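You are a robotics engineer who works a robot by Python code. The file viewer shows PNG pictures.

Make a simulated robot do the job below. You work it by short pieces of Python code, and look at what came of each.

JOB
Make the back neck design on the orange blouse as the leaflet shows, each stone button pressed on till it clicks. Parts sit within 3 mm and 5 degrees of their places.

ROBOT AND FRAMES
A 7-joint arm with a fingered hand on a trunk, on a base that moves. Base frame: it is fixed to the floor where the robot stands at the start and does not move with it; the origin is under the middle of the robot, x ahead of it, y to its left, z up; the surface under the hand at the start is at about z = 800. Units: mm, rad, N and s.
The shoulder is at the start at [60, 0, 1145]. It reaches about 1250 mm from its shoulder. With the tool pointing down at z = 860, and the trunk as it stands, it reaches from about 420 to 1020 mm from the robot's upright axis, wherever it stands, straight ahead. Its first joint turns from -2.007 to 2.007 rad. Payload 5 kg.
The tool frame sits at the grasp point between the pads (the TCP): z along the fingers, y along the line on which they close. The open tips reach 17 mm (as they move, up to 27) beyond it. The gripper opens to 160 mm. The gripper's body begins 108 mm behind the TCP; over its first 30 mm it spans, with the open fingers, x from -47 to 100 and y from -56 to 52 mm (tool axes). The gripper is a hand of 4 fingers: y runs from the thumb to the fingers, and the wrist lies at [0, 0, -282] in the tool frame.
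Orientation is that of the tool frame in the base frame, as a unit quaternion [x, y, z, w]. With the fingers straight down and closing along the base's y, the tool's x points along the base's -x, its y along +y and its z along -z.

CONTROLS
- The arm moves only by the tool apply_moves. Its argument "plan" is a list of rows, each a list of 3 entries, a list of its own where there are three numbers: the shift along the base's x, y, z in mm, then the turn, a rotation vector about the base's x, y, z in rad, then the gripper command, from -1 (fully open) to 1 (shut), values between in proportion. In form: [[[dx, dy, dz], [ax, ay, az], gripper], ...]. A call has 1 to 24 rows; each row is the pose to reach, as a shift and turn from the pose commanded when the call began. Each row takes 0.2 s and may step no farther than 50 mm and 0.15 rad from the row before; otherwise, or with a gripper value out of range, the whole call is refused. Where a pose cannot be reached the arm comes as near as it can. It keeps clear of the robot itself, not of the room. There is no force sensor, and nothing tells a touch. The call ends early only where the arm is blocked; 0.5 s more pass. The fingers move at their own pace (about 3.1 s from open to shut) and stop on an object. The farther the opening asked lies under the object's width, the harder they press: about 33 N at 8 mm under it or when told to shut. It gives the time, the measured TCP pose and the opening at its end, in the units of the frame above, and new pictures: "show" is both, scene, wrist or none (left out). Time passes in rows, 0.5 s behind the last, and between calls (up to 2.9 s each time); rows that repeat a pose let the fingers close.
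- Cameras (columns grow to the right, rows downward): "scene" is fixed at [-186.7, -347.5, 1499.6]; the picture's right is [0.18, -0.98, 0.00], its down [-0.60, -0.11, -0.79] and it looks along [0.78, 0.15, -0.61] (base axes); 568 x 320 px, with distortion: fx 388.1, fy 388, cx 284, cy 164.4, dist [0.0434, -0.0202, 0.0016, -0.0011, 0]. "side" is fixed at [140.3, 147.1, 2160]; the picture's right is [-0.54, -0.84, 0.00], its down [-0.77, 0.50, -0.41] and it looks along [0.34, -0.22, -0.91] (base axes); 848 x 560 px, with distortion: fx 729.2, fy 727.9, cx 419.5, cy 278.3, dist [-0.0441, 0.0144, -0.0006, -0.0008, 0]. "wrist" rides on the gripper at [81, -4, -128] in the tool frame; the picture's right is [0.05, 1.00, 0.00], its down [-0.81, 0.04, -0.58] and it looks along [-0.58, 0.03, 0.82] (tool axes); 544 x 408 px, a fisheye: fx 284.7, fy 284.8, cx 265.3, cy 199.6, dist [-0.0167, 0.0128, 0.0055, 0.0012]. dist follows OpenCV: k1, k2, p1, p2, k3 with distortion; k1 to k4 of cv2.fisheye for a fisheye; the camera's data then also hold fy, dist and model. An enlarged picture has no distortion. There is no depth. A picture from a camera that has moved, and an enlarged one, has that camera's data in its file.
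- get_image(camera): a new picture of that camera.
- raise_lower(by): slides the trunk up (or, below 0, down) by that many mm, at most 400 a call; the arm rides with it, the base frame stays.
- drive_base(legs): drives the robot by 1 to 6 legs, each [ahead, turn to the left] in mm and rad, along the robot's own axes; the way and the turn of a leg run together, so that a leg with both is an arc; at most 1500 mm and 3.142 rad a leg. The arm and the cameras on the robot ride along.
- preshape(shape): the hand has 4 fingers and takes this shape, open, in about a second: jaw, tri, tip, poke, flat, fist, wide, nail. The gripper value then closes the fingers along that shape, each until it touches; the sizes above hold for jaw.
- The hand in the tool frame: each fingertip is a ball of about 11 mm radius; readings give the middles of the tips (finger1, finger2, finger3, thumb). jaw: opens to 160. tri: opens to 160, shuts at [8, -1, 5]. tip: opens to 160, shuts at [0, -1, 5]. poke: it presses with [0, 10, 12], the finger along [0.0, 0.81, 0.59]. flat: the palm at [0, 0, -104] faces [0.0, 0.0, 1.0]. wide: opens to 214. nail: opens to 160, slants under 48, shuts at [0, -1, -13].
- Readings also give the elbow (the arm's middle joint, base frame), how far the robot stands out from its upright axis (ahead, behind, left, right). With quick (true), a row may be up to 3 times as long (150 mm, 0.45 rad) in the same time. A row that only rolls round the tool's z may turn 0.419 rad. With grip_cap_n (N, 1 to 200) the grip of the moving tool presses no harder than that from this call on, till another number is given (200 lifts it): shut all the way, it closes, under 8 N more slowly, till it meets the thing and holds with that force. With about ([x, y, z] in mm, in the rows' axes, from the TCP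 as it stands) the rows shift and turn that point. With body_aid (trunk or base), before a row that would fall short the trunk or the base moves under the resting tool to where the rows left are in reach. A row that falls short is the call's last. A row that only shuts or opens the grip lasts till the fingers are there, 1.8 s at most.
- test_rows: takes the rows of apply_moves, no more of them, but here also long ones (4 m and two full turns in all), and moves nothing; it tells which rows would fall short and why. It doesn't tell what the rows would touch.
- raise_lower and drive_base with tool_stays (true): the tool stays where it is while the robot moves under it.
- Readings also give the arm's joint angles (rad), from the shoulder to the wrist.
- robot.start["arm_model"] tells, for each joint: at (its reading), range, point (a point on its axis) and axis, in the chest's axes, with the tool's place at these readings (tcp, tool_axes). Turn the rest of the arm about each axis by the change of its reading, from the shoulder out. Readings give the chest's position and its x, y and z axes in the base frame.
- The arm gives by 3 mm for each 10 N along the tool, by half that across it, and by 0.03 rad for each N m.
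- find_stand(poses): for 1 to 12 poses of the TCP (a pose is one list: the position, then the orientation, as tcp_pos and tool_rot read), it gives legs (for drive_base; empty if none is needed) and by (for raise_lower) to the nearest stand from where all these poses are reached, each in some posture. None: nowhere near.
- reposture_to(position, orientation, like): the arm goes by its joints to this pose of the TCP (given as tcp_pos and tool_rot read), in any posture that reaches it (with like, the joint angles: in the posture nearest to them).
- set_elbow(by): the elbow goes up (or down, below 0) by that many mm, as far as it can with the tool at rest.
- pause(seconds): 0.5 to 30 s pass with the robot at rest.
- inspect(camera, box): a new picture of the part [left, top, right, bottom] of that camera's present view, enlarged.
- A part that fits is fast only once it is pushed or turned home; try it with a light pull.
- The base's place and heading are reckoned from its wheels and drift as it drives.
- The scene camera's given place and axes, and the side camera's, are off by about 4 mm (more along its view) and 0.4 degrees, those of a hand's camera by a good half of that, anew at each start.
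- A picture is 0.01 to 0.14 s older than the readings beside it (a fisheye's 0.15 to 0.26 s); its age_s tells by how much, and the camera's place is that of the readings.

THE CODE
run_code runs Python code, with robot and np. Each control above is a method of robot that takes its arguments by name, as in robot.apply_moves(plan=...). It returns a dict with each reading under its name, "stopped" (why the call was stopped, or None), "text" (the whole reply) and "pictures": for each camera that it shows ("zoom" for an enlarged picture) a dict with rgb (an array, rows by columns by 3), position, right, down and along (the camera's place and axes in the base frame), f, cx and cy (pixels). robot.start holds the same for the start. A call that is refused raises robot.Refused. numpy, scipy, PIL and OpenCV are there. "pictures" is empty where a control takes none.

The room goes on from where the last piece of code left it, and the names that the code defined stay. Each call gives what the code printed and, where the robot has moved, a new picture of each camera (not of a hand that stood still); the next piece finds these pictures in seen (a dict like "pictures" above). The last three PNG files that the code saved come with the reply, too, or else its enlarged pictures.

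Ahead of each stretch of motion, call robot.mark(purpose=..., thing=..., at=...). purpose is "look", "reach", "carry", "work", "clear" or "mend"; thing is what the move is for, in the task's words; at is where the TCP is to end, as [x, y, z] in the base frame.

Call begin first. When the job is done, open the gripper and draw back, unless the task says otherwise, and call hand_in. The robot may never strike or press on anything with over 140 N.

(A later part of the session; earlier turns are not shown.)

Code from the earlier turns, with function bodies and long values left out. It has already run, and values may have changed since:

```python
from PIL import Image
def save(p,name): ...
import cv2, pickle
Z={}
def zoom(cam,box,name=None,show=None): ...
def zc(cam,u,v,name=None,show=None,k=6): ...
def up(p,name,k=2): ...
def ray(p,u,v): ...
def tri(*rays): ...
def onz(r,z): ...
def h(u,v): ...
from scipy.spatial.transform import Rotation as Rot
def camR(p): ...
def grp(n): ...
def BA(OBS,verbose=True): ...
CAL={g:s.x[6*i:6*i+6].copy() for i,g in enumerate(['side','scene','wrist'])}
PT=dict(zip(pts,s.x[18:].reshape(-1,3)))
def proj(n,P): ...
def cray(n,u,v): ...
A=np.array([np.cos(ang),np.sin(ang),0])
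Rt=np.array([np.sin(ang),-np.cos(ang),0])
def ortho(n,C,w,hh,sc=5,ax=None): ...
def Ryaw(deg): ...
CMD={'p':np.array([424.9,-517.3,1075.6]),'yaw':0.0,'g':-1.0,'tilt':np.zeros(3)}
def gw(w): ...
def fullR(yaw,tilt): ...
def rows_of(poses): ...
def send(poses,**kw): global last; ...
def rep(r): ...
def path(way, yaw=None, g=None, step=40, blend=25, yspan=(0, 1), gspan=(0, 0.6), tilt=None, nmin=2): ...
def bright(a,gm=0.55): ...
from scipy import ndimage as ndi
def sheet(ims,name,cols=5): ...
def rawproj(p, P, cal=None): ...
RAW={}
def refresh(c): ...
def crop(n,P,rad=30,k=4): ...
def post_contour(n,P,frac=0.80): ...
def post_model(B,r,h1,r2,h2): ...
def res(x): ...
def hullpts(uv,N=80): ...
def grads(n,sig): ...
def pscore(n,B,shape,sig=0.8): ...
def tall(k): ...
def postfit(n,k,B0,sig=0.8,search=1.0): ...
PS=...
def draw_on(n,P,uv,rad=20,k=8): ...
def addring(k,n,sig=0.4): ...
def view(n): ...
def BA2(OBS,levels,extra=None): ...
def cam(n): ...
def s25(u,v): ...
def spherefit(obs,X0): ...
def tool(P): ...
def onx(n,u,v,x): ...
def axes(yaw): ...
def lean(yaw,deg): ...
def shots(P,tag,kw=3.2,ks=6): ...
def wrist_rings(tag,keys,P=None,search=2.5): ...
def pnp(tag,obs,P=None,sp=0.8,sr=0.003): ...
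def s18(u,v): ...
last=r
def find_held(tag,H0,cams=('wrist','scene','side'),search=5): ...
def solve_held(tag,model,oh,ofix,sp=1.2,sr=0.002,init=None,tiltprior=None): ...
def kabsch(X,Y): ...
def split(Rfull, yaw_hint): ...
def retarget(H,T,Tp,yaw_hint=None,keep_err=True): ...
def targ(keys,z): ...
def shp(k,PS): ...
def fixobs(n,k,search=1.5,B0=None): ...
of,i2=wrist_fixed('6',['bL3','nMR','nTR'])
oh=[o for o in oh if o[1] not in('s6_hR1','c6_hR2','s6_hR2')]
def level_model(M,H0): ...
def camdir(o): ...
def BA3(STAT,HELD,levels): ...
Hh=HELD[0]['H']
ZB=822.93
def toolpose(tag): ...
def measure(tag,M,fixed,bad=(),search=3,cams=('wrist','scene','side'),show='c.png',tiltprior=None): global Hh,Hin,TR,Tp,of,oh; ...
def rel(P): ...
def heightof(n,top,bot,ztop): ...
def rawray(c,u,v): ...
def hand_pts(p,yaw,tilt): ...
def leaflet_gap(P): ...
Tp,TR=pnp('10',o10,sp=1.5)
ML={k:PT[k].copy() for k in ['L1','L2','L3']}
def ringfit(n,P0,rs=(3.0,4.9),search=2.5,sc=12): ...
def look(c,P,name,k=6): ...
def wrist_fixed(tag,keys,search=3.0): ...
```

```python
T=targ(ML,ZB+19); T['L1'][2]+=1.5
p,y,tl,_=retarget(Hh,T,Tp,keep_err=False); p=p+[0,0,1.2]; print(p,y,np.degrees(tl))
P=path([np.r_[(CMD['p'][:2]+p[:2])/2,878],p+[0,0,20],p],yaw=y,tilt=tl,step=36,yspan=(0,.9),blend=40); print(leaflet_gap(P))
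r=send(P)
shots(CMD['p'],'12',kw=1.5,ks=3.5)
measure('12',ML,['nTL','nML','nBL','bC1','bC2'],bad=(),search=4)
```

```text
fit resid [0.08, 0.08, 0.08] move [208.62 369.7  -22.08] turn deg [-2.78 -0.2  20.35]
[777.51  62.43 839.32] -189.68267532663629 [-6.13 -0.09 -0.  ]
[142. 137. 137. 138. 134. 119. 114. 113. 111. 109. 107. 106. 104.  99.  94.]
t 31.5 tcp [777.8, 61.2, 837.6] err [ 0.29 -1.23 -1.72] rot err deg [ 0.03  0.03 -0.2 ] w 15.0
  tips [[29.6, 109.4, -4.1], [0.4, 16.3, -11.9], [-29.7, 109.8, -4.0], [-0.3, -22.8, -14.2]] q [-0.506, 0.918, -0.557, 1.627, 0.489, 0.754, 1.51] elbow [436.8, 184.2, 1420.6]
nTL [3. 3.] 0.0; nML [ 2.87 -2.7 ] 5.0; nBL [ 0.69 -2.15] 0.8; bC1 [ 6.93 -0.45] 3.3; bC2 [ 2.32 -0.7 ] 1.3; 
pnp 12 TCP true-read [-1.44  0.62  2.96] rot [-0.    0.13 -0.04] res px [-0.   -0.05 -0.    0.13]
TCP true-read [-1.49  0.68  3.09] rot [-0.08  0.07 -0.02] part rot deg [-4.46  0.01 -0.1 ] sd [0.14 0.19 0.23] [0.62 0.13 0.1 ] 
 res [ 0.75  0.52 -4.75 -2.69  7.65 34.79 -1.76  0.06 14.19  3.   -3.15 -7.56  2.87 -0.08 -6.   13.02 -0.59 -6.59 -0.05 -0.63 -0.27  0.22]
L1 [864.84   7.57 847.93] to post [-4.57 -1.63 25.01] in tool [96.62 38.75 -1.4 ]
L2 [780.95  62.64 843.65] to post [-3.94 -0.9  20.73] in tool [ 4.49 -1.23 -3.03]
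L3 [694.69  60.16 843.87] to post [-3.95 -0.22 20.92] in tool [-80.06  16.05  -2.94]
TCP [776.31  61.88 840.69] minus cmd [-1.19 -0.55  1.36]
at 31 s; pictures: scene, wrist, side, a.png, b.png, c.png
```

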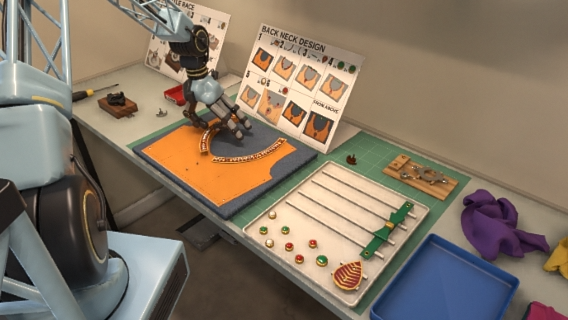

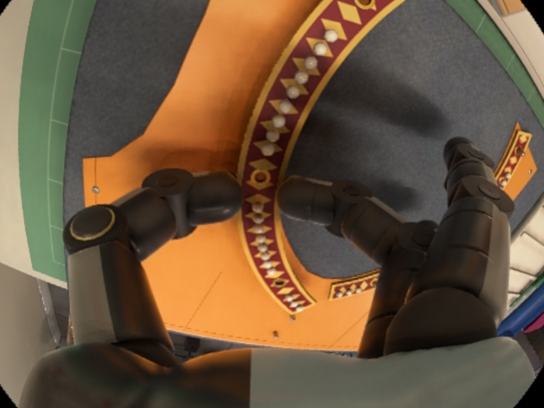

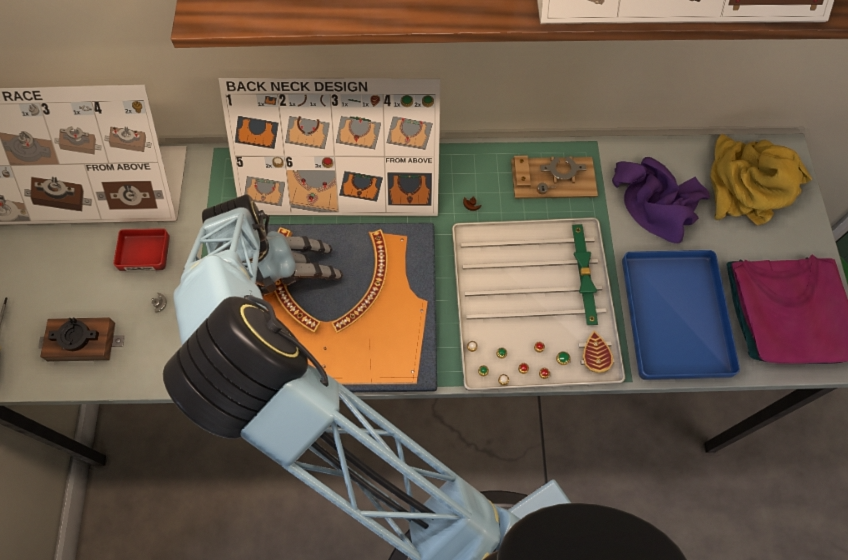

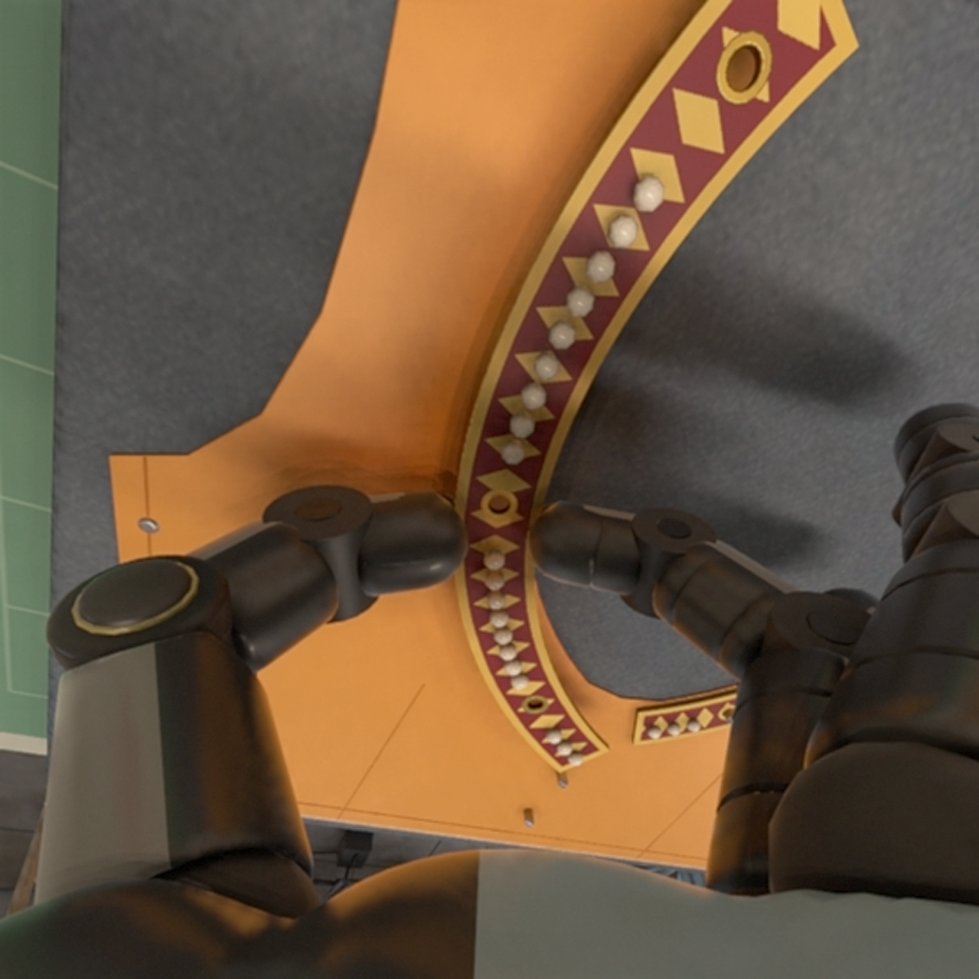

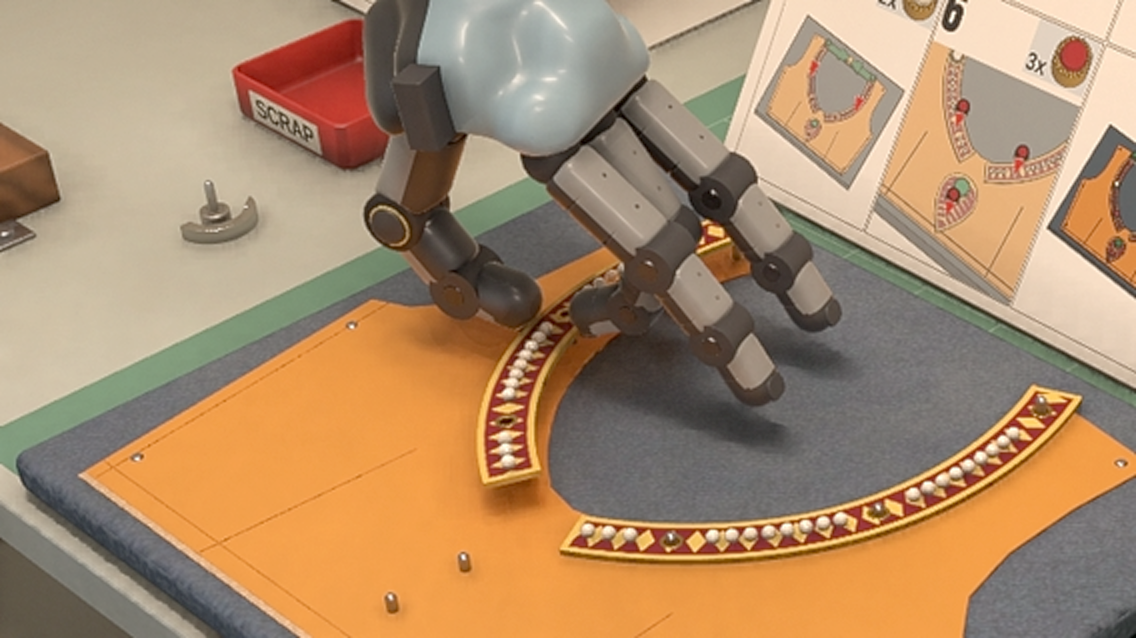

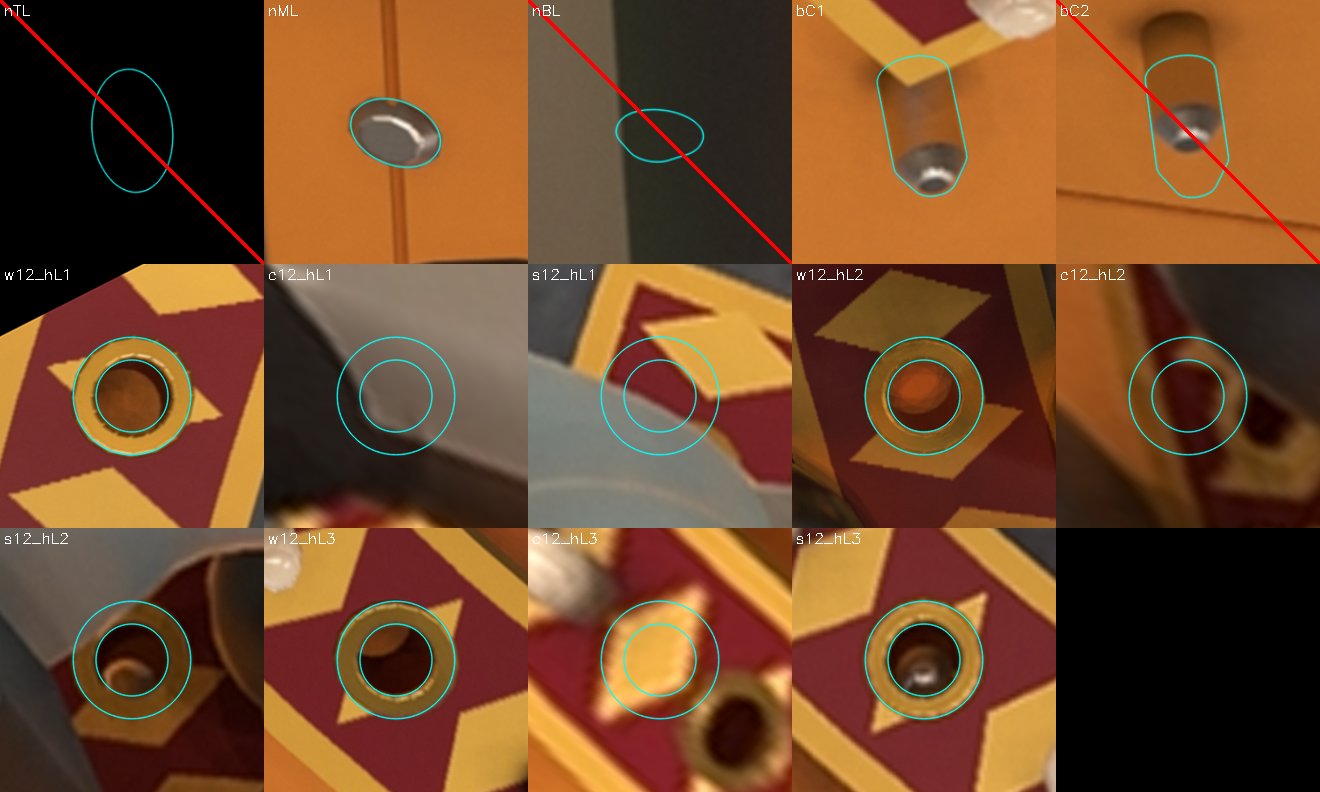

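```python
Hin={'L1':np.array([99.37,37.68,0.31]),'L2':np.array([7.18,-1.97,-3.93]),'L3':np.array([-77.34,15.45,-3.39])}
def measure(tag,M,fixed,bad=(),search=3,cams=('wrist','scene','side'),show='c.png',tiltprior=None,keep=False,fs=3.0):
    global Hh,Tp,TR,Hin,oh,of
    for c in ['side','scene','wrist']: refresh(c)
    if not keep: CAL.pop('w'+tag,None)
    Tp0=np.array(last['tcp_pos']); TR0=Rot.from_quat(last['tool_rot'])
    for ps in range(2):
        of,i2=wrist_fixed(tag,fixed,search=fs if ps==0 else 2)
        if len(of)>=1: Tp0,TR0=pnp(tag,of,sp=1.5,sr=0.002)
    if M is None:
        Tp,TR=Tp0,TR0; sheet(i2,show,5); print('TCP',Tp,'minus cmd',Tp-CMD['p']); return
    H0={k:Tp0+TR0.apply(v) for k,v in Hin.items()}
    oh,i3=find_held(tag,H0,cams=cams,search=search)
    kp=[i for i,o in enumerate(oh) if (o[1][0]+o[0]) not in bad]; oh=[oh[i] for i in kp]; sheet(i2+[i3[i] for i in kp],show,5)
    Hh,Tp,TR=solve_held(tag,level_model(M,H0),oh,of,tiltprior=tiltprior)
    for k,v in Hh.items(): print(k,v,'to post',(v-PT[POSTOF.get(k,'b'+k)]),'in tool',tool(v))
    print('TCP',Tp,'minus cmd',Tp-CMD['p'])
POSTOF={'bow_t':'bR1','bow_b':'bL1','leaf_b':'bC1','leaf_t':'bC2'}
measure('12',ML,['nML','bC1','bC2','nTR'],bad=('cL1','sL1','cL2'),search=6,keep=True)
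```

```text
nML [-0.05  0.03] 4.8; bC1 [-0.04 -0.03] 3.4; bC2 [0.42 0.02] 4.0; nTR [-0.9  -1.39] 4.5; 
pnp 12 TCP true-read [-1.38  0.79  2.71] rot [0.02 0.23 0.03] res px [ 0.2   0.   -0.29 -0.22  0.03  0.44  0.05 -0.16]
nML [0.01 0.03] 4.8; bC1 [-0.19 -0.05] 3.3; bC2 [ 0.14 -0.01] 4.0; nTR [-0.03 -0.03] 4.8; 
pnp 12 TCP true-read [-1.39  0.79  2.7 ] rot [0.02 0.23 0.03] res px [ 0.19  0.02 -0.3  -0.44  0.04  0.63  0.05 -0.13]
TCP true-read [-1.55  0.96  2.45] rot [-0.04  0.26  0.08] part rot deg [-5.24  0.29 -0.13] sd [0.09 0.11 0.21] [0.65 0.12 0.08] 
 res [ 0.9   6.   -1.23 -0.2  -1.05 -0.05  2.05 -1.45 -2.69 -8.58  0.67 -1.09 -1.16 -0.39 -0.13 -0.4   0.06  1.5   0.41 -0.32]
L1 [864.47   7.92 846.96] to post [-4.94 -1.28 24.04] in tool [96.22 38.89 -1.38]
L2 [780.52  62.88 842.36] to post [-4.37 -0.66 19.43] in tool [ 4.12 -1.19 -2.38]
L3 [694.27  60.34 843.04] to post [-4.38 -0.04 20.09] in tool [-80.44  16.02  -2.48]
TCP [776.25  62.16 840.05] minus cmd [-1.25 -0.27  0.73]
at 31 s; pictures: c.png
```

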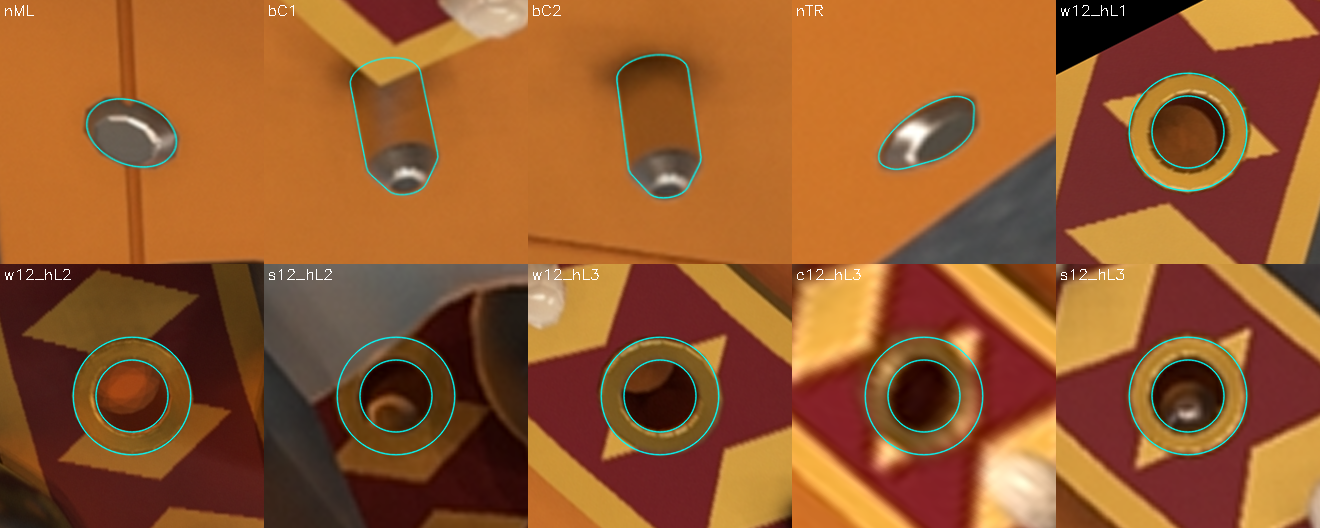

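```python
last=robot.pause(seconds=0.5); rep(last)
measure('13',ML,['nML','bC1','bC2','nTR'],bad=('cL1','sL1','cL2'),search=6,fs=4)
```

```text
t 32.0 tcp [777.4, 61.5, 837.9] err [-0.11 -0.93 -1.42] rot err deg [ 0.13 -0.09 -0.08] w 15.0
  tips [[29.6, 109.4, -4.1], [0.4, 16.3, -11.9], [-29.7, 109.8, -4.0], [-0.3, -22.8, -14.2]] q [-0.504, 0.915, -0.555, 1.63, 0.49, 0.75, 1.508] elbow [438.2, 182.1, 1420.5]
nML [-0.39 -0.5 ] 4.8; bC1 [-0.98 -0.54] 4.0; bC2 [-1.05 -0.47] 4.0; nTR [-1.66 -2.7 ] 4.5; 
pnp 13 TCP true-read [ 0.39  0.7  -0.54] rot [0.12 0.05 0.08] res px [ 0.06 -0.03  0.09  0.32 -0.11 -0.13 -0.05 -0.18]
nML [0.   0.01] 4.7; bC1 [0.11 0.  ] 4.0; bC2 [-0.02 -0.02] 4.3; nTR [-0.05 -0.08] 4.7; 
pnp 13 TCP true-read [ 0.38  0.71 -0.55] rot [0.13 0.06 0.08] res px [ 0.05 -0.03  0.08  0.3  -0.1  -0.11 -0.05 -0.18]
TCP true-read [ 0.23  0.92 -0.77] rot [0.07 0.09 0.13] part rot deg [-3.42 -0.08 -0.39] sd [0.08 0.1  0.18] [0.59 0.1  0.06] 
 res [ 0.69  2.59 -0.93 -0.24 -0.6  -0.66  0.83 -0.22  0.34 -0.21 -0.   -0.37 -0.79 -0.73  0.74  0.51  0.04 -0.09  0.02 -0.3 ]
L1 [865.34   7.58 843.71] to post [-4.07 -1.61 20.79] in tool [95.73 39.76 -0.73]
L2 [781.51  62.8  840.31] to post [-3.38 -0.74 17.38] in tool [ 3.82 -0.7  -3.19]
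L3 [695.24  60.39 840.34] to post [-3.4   0.01 17.39] in tool [-80.82  16.11  -3.12]
TCP [777.63  62.42 837.13] minus cmd [ 0.12 -0.02 -2.19]
at 32 s; pictures: scene, wrist, side, c.png
```

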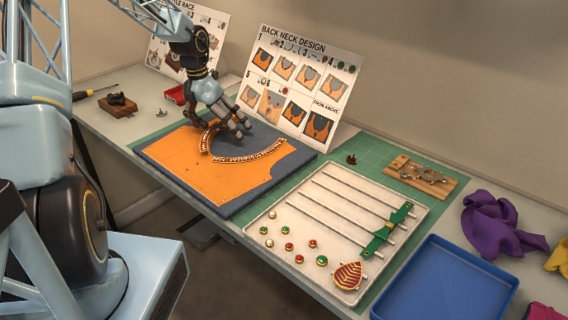

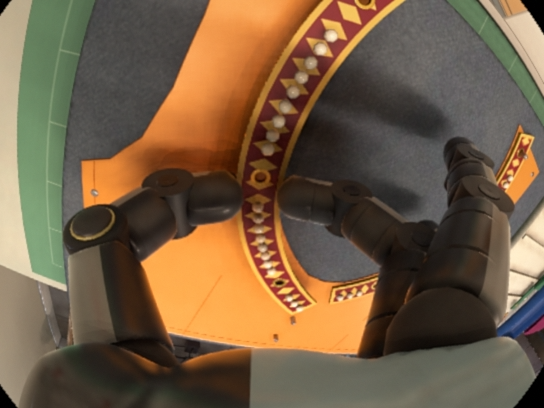

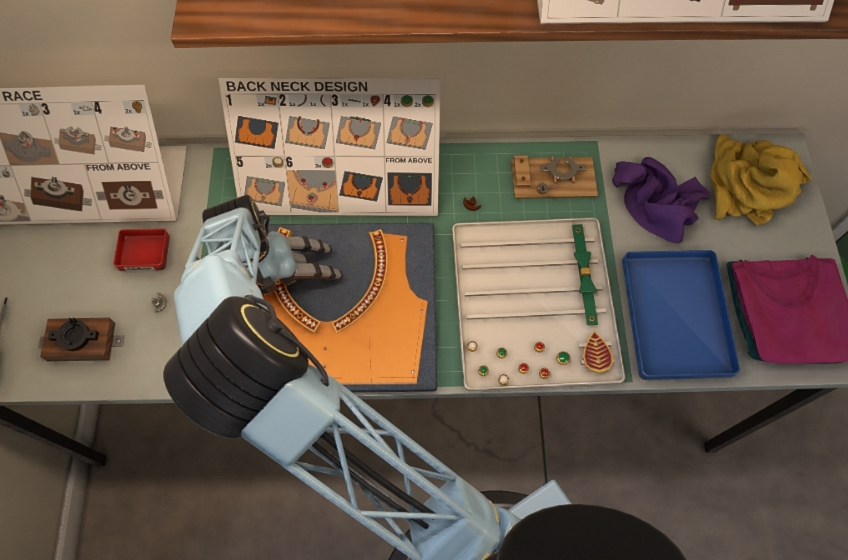

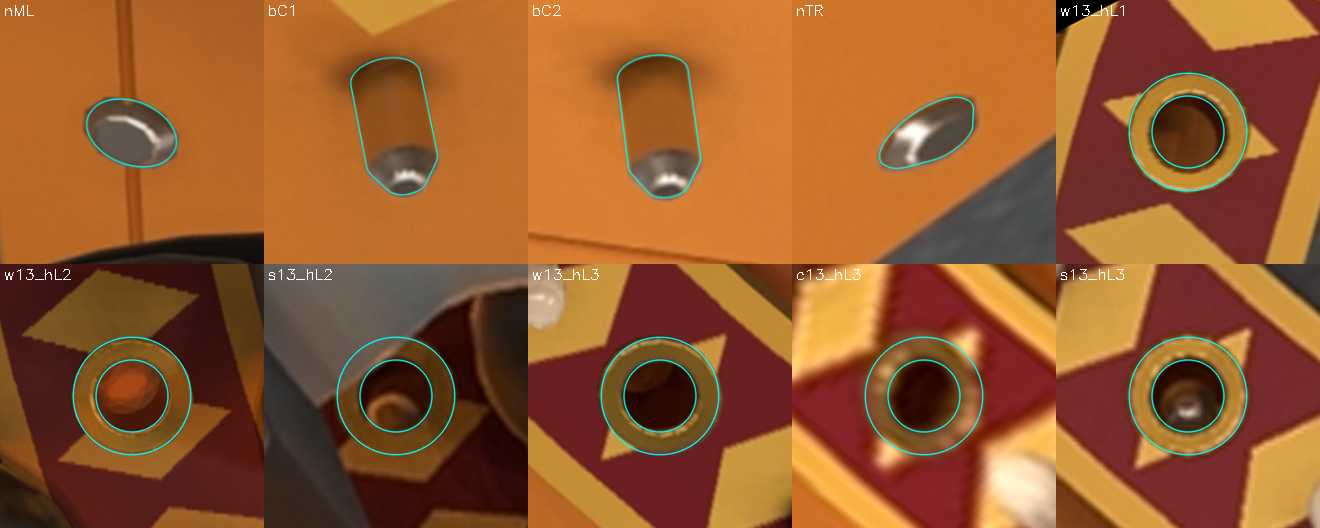

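```python
def planar(Hh,Tp):
    keys=list(Hh); X=np.array([Hh[k][:2] for k in keys]); Y=np.array([PT[POSTOF.get(k,'b'+k)][:2] for k in keys])
    cx,cy=X.mean(0),Y.mean(0); a=X-cx; b=Y-cy; th=np.arctan2((a[:,0]*b[:,1]-a[:,1]*b[:,0]).sum(),(a*b).sum())
    R=np.array([[np.cos(th),-np.sin(th)],[np.sin(th),np.cos(th)]]); d=R@(Tp[:2]-cx)+cy-Tp[:2]
    print('planar move',d,'yaw',np.degrees(th)); return np.r_[d,0],np.degrees(th)
Hin={k:tool(v) for k,v in Hh.items()}
d,dy=planar(Hh,Tp); p0=CMD['p']+d; y=CMD['yaw']+dy
r=send([(p0+[0,0,dz]-d*f,y-dy*f,1.0) for dz,f in ((-.5,.4),(-1.5,0),(-3,0),(-5,0),(-7,0),(-9,0),(-10,0),(-10,0))])
measure('14',ML,['nML','bC1','bC2','nTR'],bad=('cL1','sL1','cL2'),search=3,fs=3)
shots(CMD['p'],'14',kw=1.5,ks=3.5)
```

```text
planar move [3.43 0.75] yaw 0.5653303711226794
t 33.8 tcp [780.9, 61.0, 827.3] err [-0.04 -2.18 -2.02] rot err deg [ 0.14 -0.01 -0.19] w 15.2
  tips [[29.6, 109.4, -4.1], [0.4, 16.3, -11.9], [-29.7, 109.8, -4.0], [-0.3, -22.8, -14.2]] q [-0.499, 0.932, -0.546, 1.618, 0.492, 0.745, 1.503] elbow [440.8, 183.2, 1411.8]
nML [-0.33 -0.39] 3.1; bC1 [0.73 0.71] 4.2; bC2 [1.14 0.54] 2.3; nTR [-0.89  1.7 ] 4.5; 
pnp 14 TCP true-read [ 1.07 -0.32  0.85] rot [0.05 0.06 0.09] res px [ 0.11  0.05  0.14 -0.08 -0.27  0.17  0.02 -0.16]
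nML [0.03 0.  ] 3.1; bC1 [-0.03  0.01] 4.1; bC2 [ 0.14 -0.06] 2.2; nTR [-0.05 -0.02] 4.6; 
pnp 14 TCP true-read [ 1.05 -0.28  0.83] rot [0.04 0.07 0.1 ] res px [ 0.15  0.07  0.08 -0.24 -0.27  0.32  0.04 -0.17]
TCP true-read [ 0.8  -0.07  0.52] rot [-0.03  0.11  0.16] part rot deg [-5.05  0.2   0.08] sd [0.1  0.14 0.2 ] [0.67 0.11 0.1 ] 
 res [ 0.92  7.52 -1.5  -0.37 -3.16 -0.14  2.66 -1.01 -0.75 -1.55  0.32 -1.57 -1.66 -0.54  0.56 -0.22 -0.52  0.86  0.43 -0.63]
L1 [869.32  10.06 835.75] to post [-0.09  0.87 12.83] in tool [94.67 36.85 -2.56]
L2 [784.96  64.39 831.24] to post [0.06 0.85 8.31] in tool [ 2.72 -3.56 -3.76]
L3 [698.72  61.19 831.82] to post [0.08 0.81 8.87] in tool [-81.91  13.33  -3.99]
TCP [781.7   60.93 827.82] minus cmd [ 0.77 -2.26 -1.5 ]
at 34 s; pictures: scene, wrist, side, c.png, a.png, b.png
```

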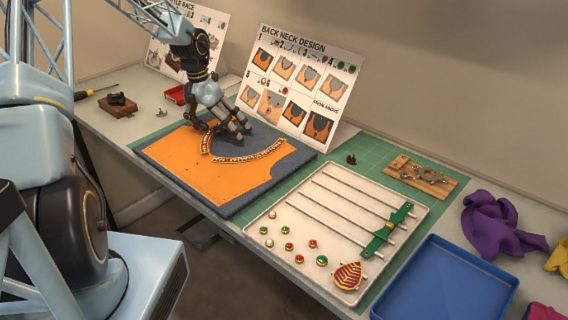

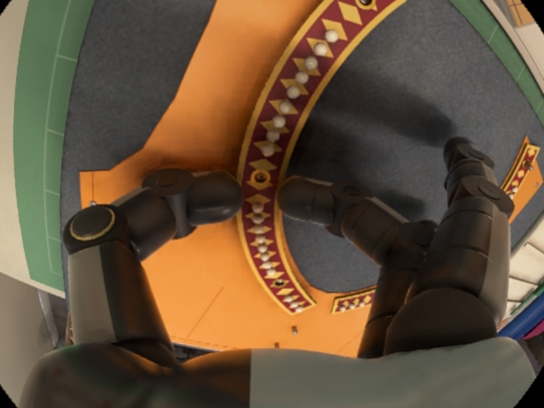

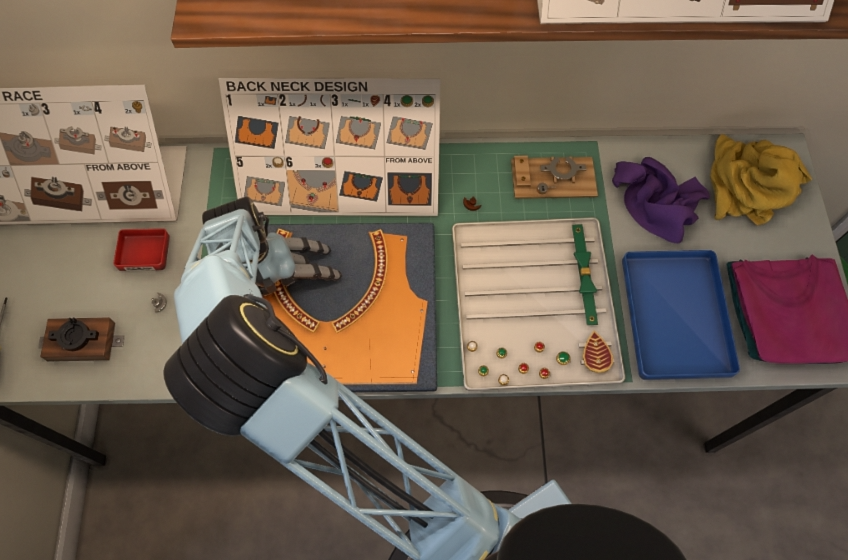

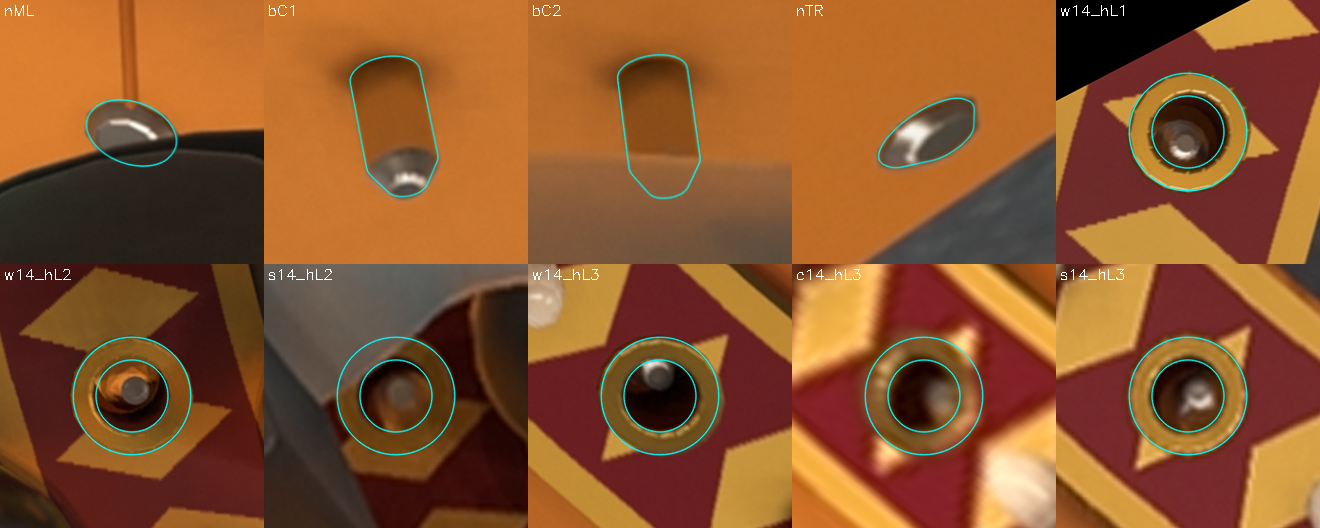

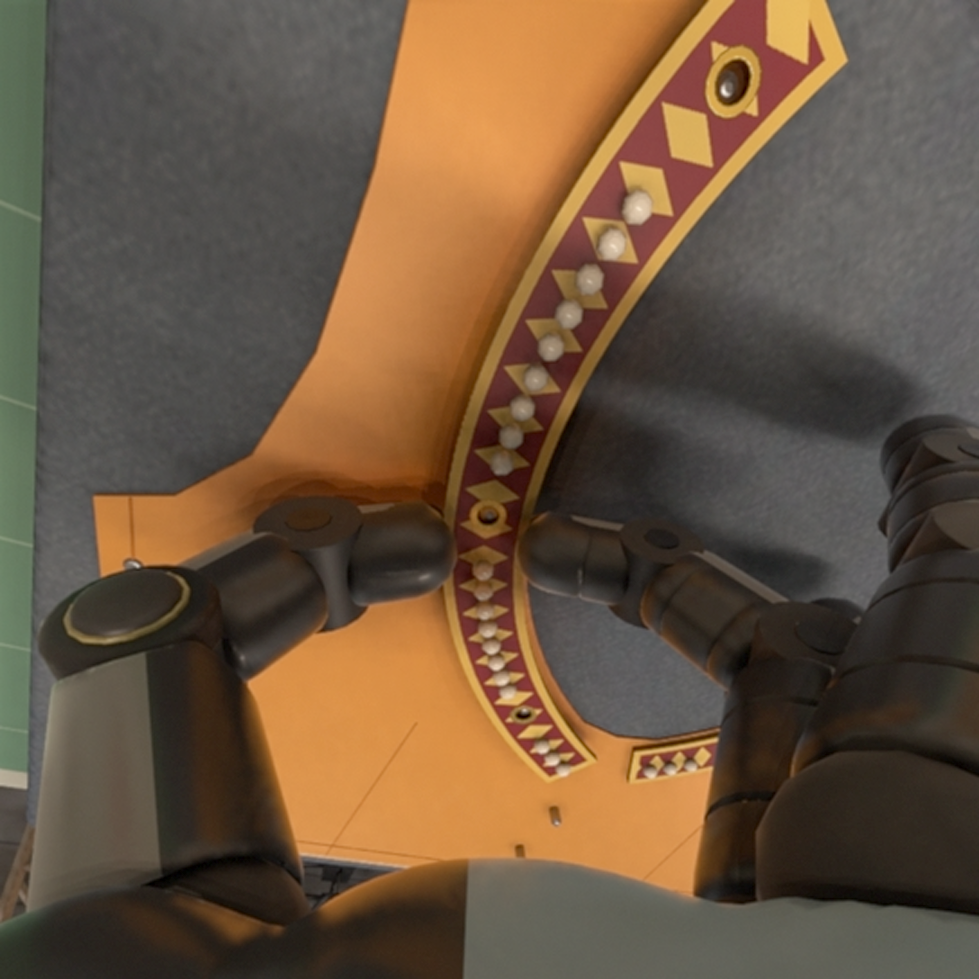

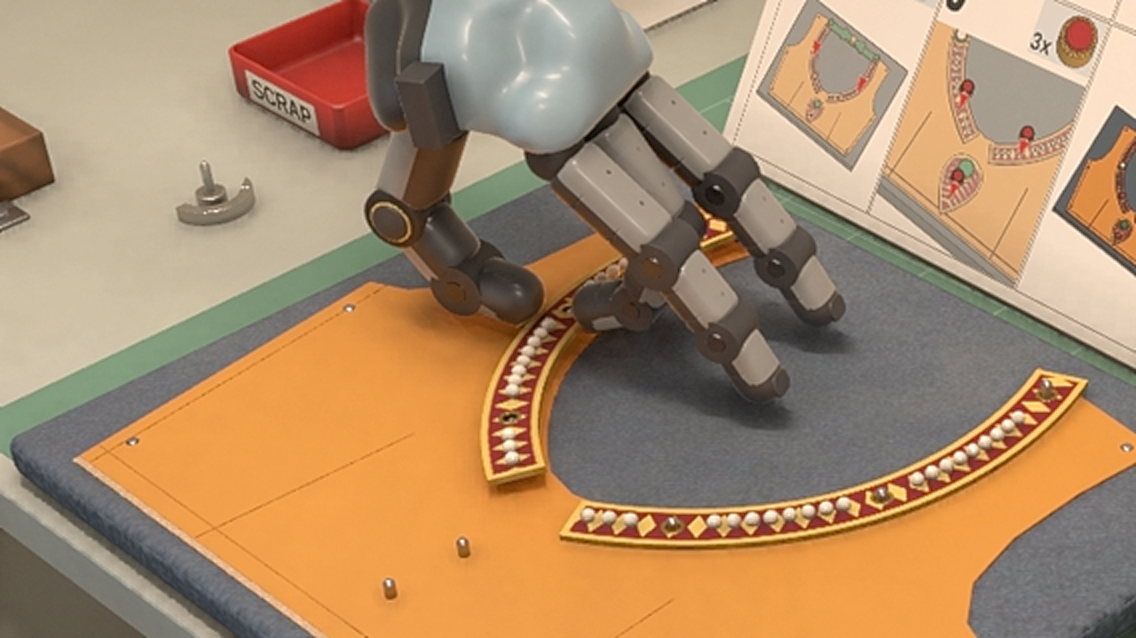

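```python
bowC=(PT['bow_t']+PT['bow_b'])/2
p=look('side',bowC,'s_bow',8); save(p,'a.png')
p=look('scene',bowC,'c_bow',7); up(p,'b.png',2.5)
p=look('scene',PT['G'],'c_G',7); up(p,'c.png',2.5)
p=look('side',PT['G'],'s_G',7)
print(bowC)
```

```text
[ 474.14 -472.92  814.39]
at 34 s; pictures: a.png, b.png, c.png
```

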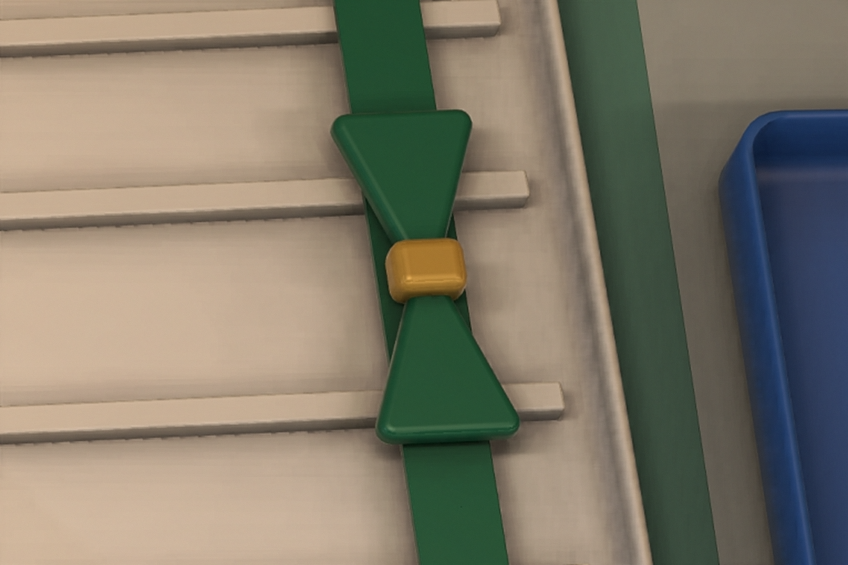

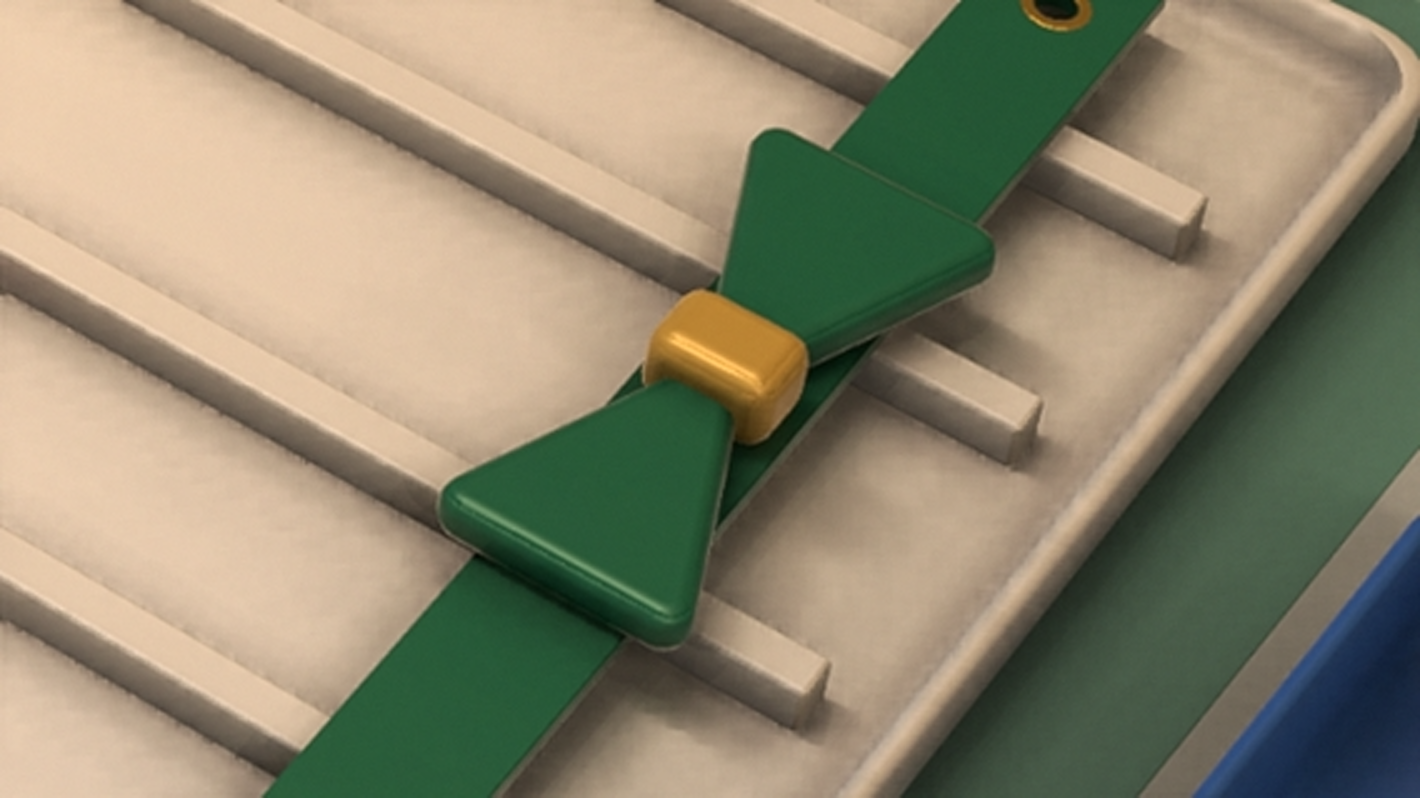

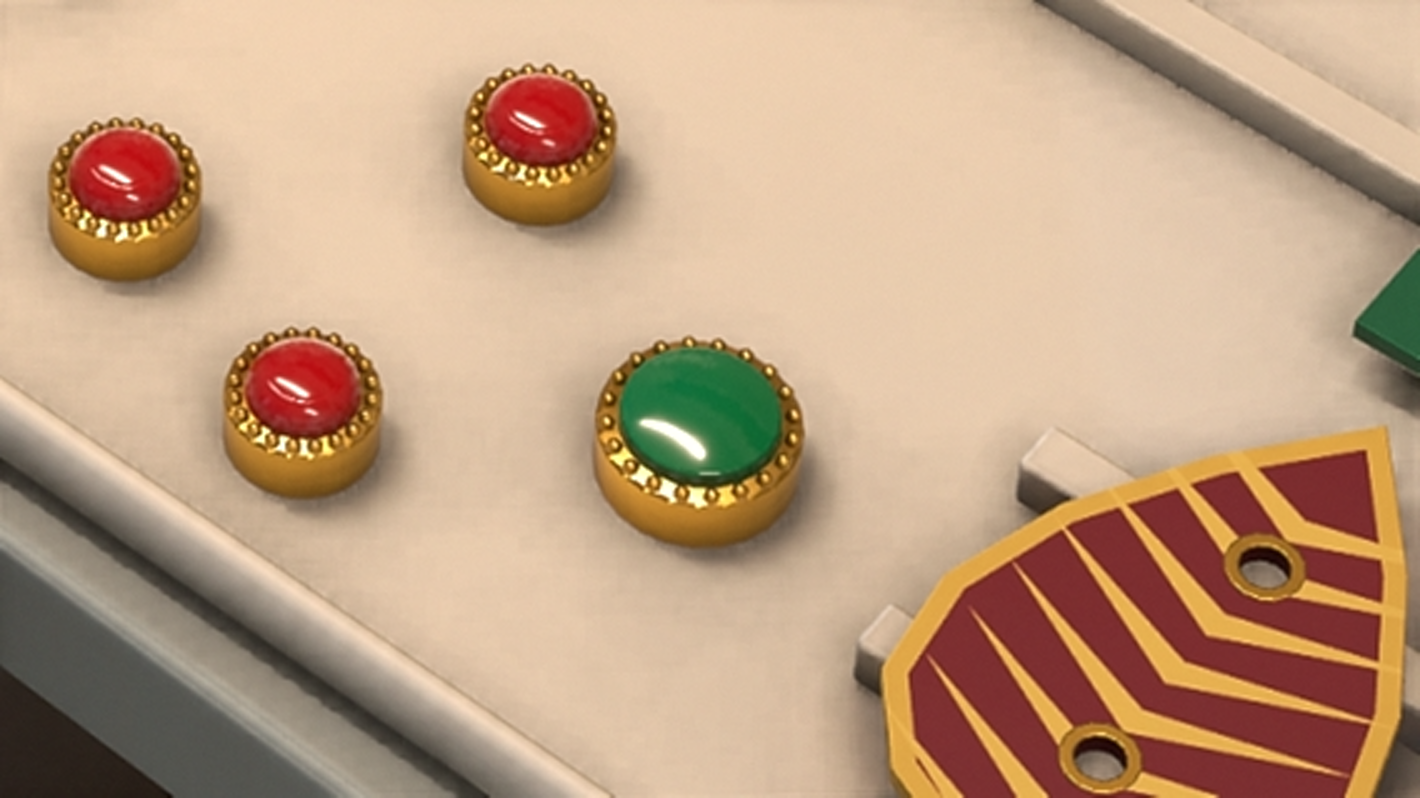

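```python
fwT,tyT=axes(-30.0)
def relb(P,C): d=np.array(P)-C; return np.array([d@fwT,d@tyT,P[2]])
P_,e=tri(cray('s_bow',428,259),cray('c_bow',*s25(728,334))); print('knot top',relb(P_,bowC),e)
P_,e=tri(cray('s_bow',508,428),cray('c_bow',*s25(678,612))); print('wing corner',relb(P_,bowC),e)
for u,v in [(402,240),(456,238),(388,270),(465,268),(430,297)]: print('knot outline',relb(onz(cray('s_bow',u,v),824),bowC))
for u,v in [(402,447),(492,445)]: print('strap',relb(onz(cray('s_bow',u,v),814),bowC))
print('knot base',relb(onz(cray('c_bow',*s25(750,444)),814),bowC),relb(onz(cray('c_bow',*s25(800,392)),814),bowC))
# tray rim: intersect the two sight planes of its top line
def plane(n,a,b): o,d1=cray(n,*a); _,d2=cray(n,*b); nn=np.cross(d1,d2); return o,nn/np.linalg.norm(nn)
o1,n1=plane('s_bow',(553,20),(637,550)); o2_,n2=plane('c_bow',s25(880,770),s25(1370,170))
X=np.linalg.solve([n1,n2,fwT],[n1@o1,n2@o2_,fwT@bowC]); print('rim',relb(X,bowC))
for u,v in [(720,180),(778,560)]: print('blue tray',[relb(onz(cray('s_bow',u,v),z),bowC) for z in (800,830)])
# leaf
lc=PT['leaf_b'].copy(); lc[2]=814.3
look('side',(PT['leaf_b']+PT['leaf_t'])/2,'s_leaf',6)
im,Pm=ortho('s_leaf',lc+15*fwT,130,130,7,ax=(-tyT,-fwT))
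hsv=cv2.cvtColor(im,cv2.COLOR_RGB2HSV); m=((hsv[...,1]>115)&((hsv[...,0]<30)|(hsv[...,0]>160))).astype(np.uint8); m=cv2.morphologyEx(m,cv2.MORPH_CLOSE,np.ones((5,5),np.uint8))
c=max(cv2.findContours(m,cv2.RETR_EXTERNAL,cv2.CHAIN_APPROX_NONE)[0],key=cv2.contourArea); mm=np.zeros_like(m); cv2.drawContours(mm,[c],-1,1,-1)
Q=Pm[mm>0]-lc; a=Q@fwT; b=Q@tyT; print('leaf com',a.mean(),b.mean(),'ext',a.min(),a.max())
for x in range(-20,35,5): s_=np.abs(a-x)<.2; print(x,round(b[s_].min(),1),round(b[s_].max(),1),end=' | ')
Image.fromarray(im).save('a.png')
```

```text
knot top [  0.64   0.35 826.29] [0.2, 0.2]
wing corner [-42.97 -15.75 820.21] [1.19, 1.19]
knot outline [  7.48   5.43 824.  ]
knot outline [  7.37  -8.4  824.  ]
knot outline [ -0.72  10.17 824.  ]
knot outline [ -1.1   -9.47 824.  ]
knot outline [ -8.72   0.57 824.  ]
strap [-45.34  10.82 814.  ]
strap [-45.89 -11.98 814.  ]
knot base [ -3.85  -7.37 814.  ] [  8.89  -7.97 814.  ]
rim [  0.   -46.09 809.93]
blue tray [array([ 31.54, -86.31, 800.  ]), array([ 17.64, -76.28, 830.  ])]
blue tray [array([-75.03, -83.61, 800.  ]), array([-86.58, -73.65, 830.  ])]
leaf com 14.17140590838799 0.060495320748679325 ext -22.928571428571495 63.5
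-20 -12.9 14.4 | -15 -20.2 20.9 | -10 -24.4 24.9 | -5 -27.6 28.2 | 0 -28.1 28.2 | 5 -28.8 28.9 | 10 -29.2 29.2 | 15 -27.9 27.9 | 20 -26.6 26.5 | 25 -25.4 25.1 | 30 -23.6 23.6 |
at 34 s; pictures: a.png
```

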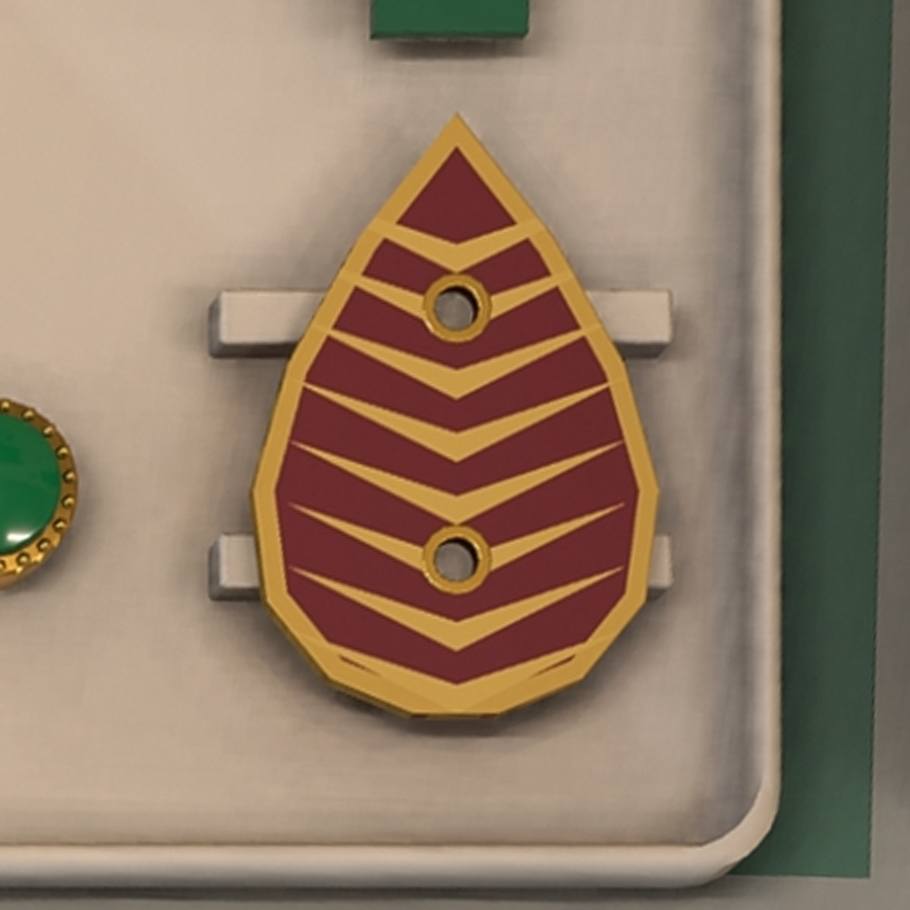

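```python
zoom('side',[610,240,760,390],'s_blue'); zoom('scene',[360,225,530,320],'c_blue')
p0=CMD['p'].copy(); y=CMD['yaw']; t0=CMD['tilt'].copy(); t1=t0*3.5/np.degrees(np.linalg.norm(t0))
r=send([(p0+[0,-.3,-.8],y,1.0,(t0+t1)/2),(p0+[0,-.5,-1.7],y,1.0,t1)])
p1=CMD['p'].copy()
robot.mark(purpose='clear',thing='left neck band',at=[float(a) for a in p1+[0,0,40]])
r=send([(p1,y,gw(35))]+[(p1+[0,0,dz],y,gw(35)) for dz in (5,15,28,40)])
for c in ['side','scene','wrist']: refresh(c)
p=look('scene',PT['bL2']+[-30,-30,0],'c15_m',4); up(p,'a.png'); save(Z['s_blue'],'b.png'); up(Z['c_blue'],'c.png')
```

```text
t 34.6 tcp [780.0, 63.2, 826.6] err [-0.94  0.52 -1.02] rot err deg [-0.07 -0.01 -0.07] w 15.3
  tips [[29.6, 109.4, -4.1], [0.4, 16.3, -11.9], [-29.7, 109.8, -4.0], [-0.3, -22.8, -14.2]] q [-0.461, 0.923, -0.515, 1.616, 0.517, 0.747, 1.466] elbow [448.2, 166.8, 1415.6]
t 37.2 tcp [780.4, 63.3, 867.4] err [-0.54  0.62 -0.22] rot err deg [-0.07 -0.01 -0.07] w 35.0
  tips [[29.7, 124.5, -14.9], [-0.1, 28.6, -12.2], [-30.4, 124.0, -14.5], [-0.2, -30.9, -14.6]] q [-0.48, 0.869, -0.541, 1.621, 0.49, 0.796, 1.484] elbow [431.2, 167.1, 1433.8]
at 37 s; pictures: scene, wrist, side, a.png, b.png, c.png
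```

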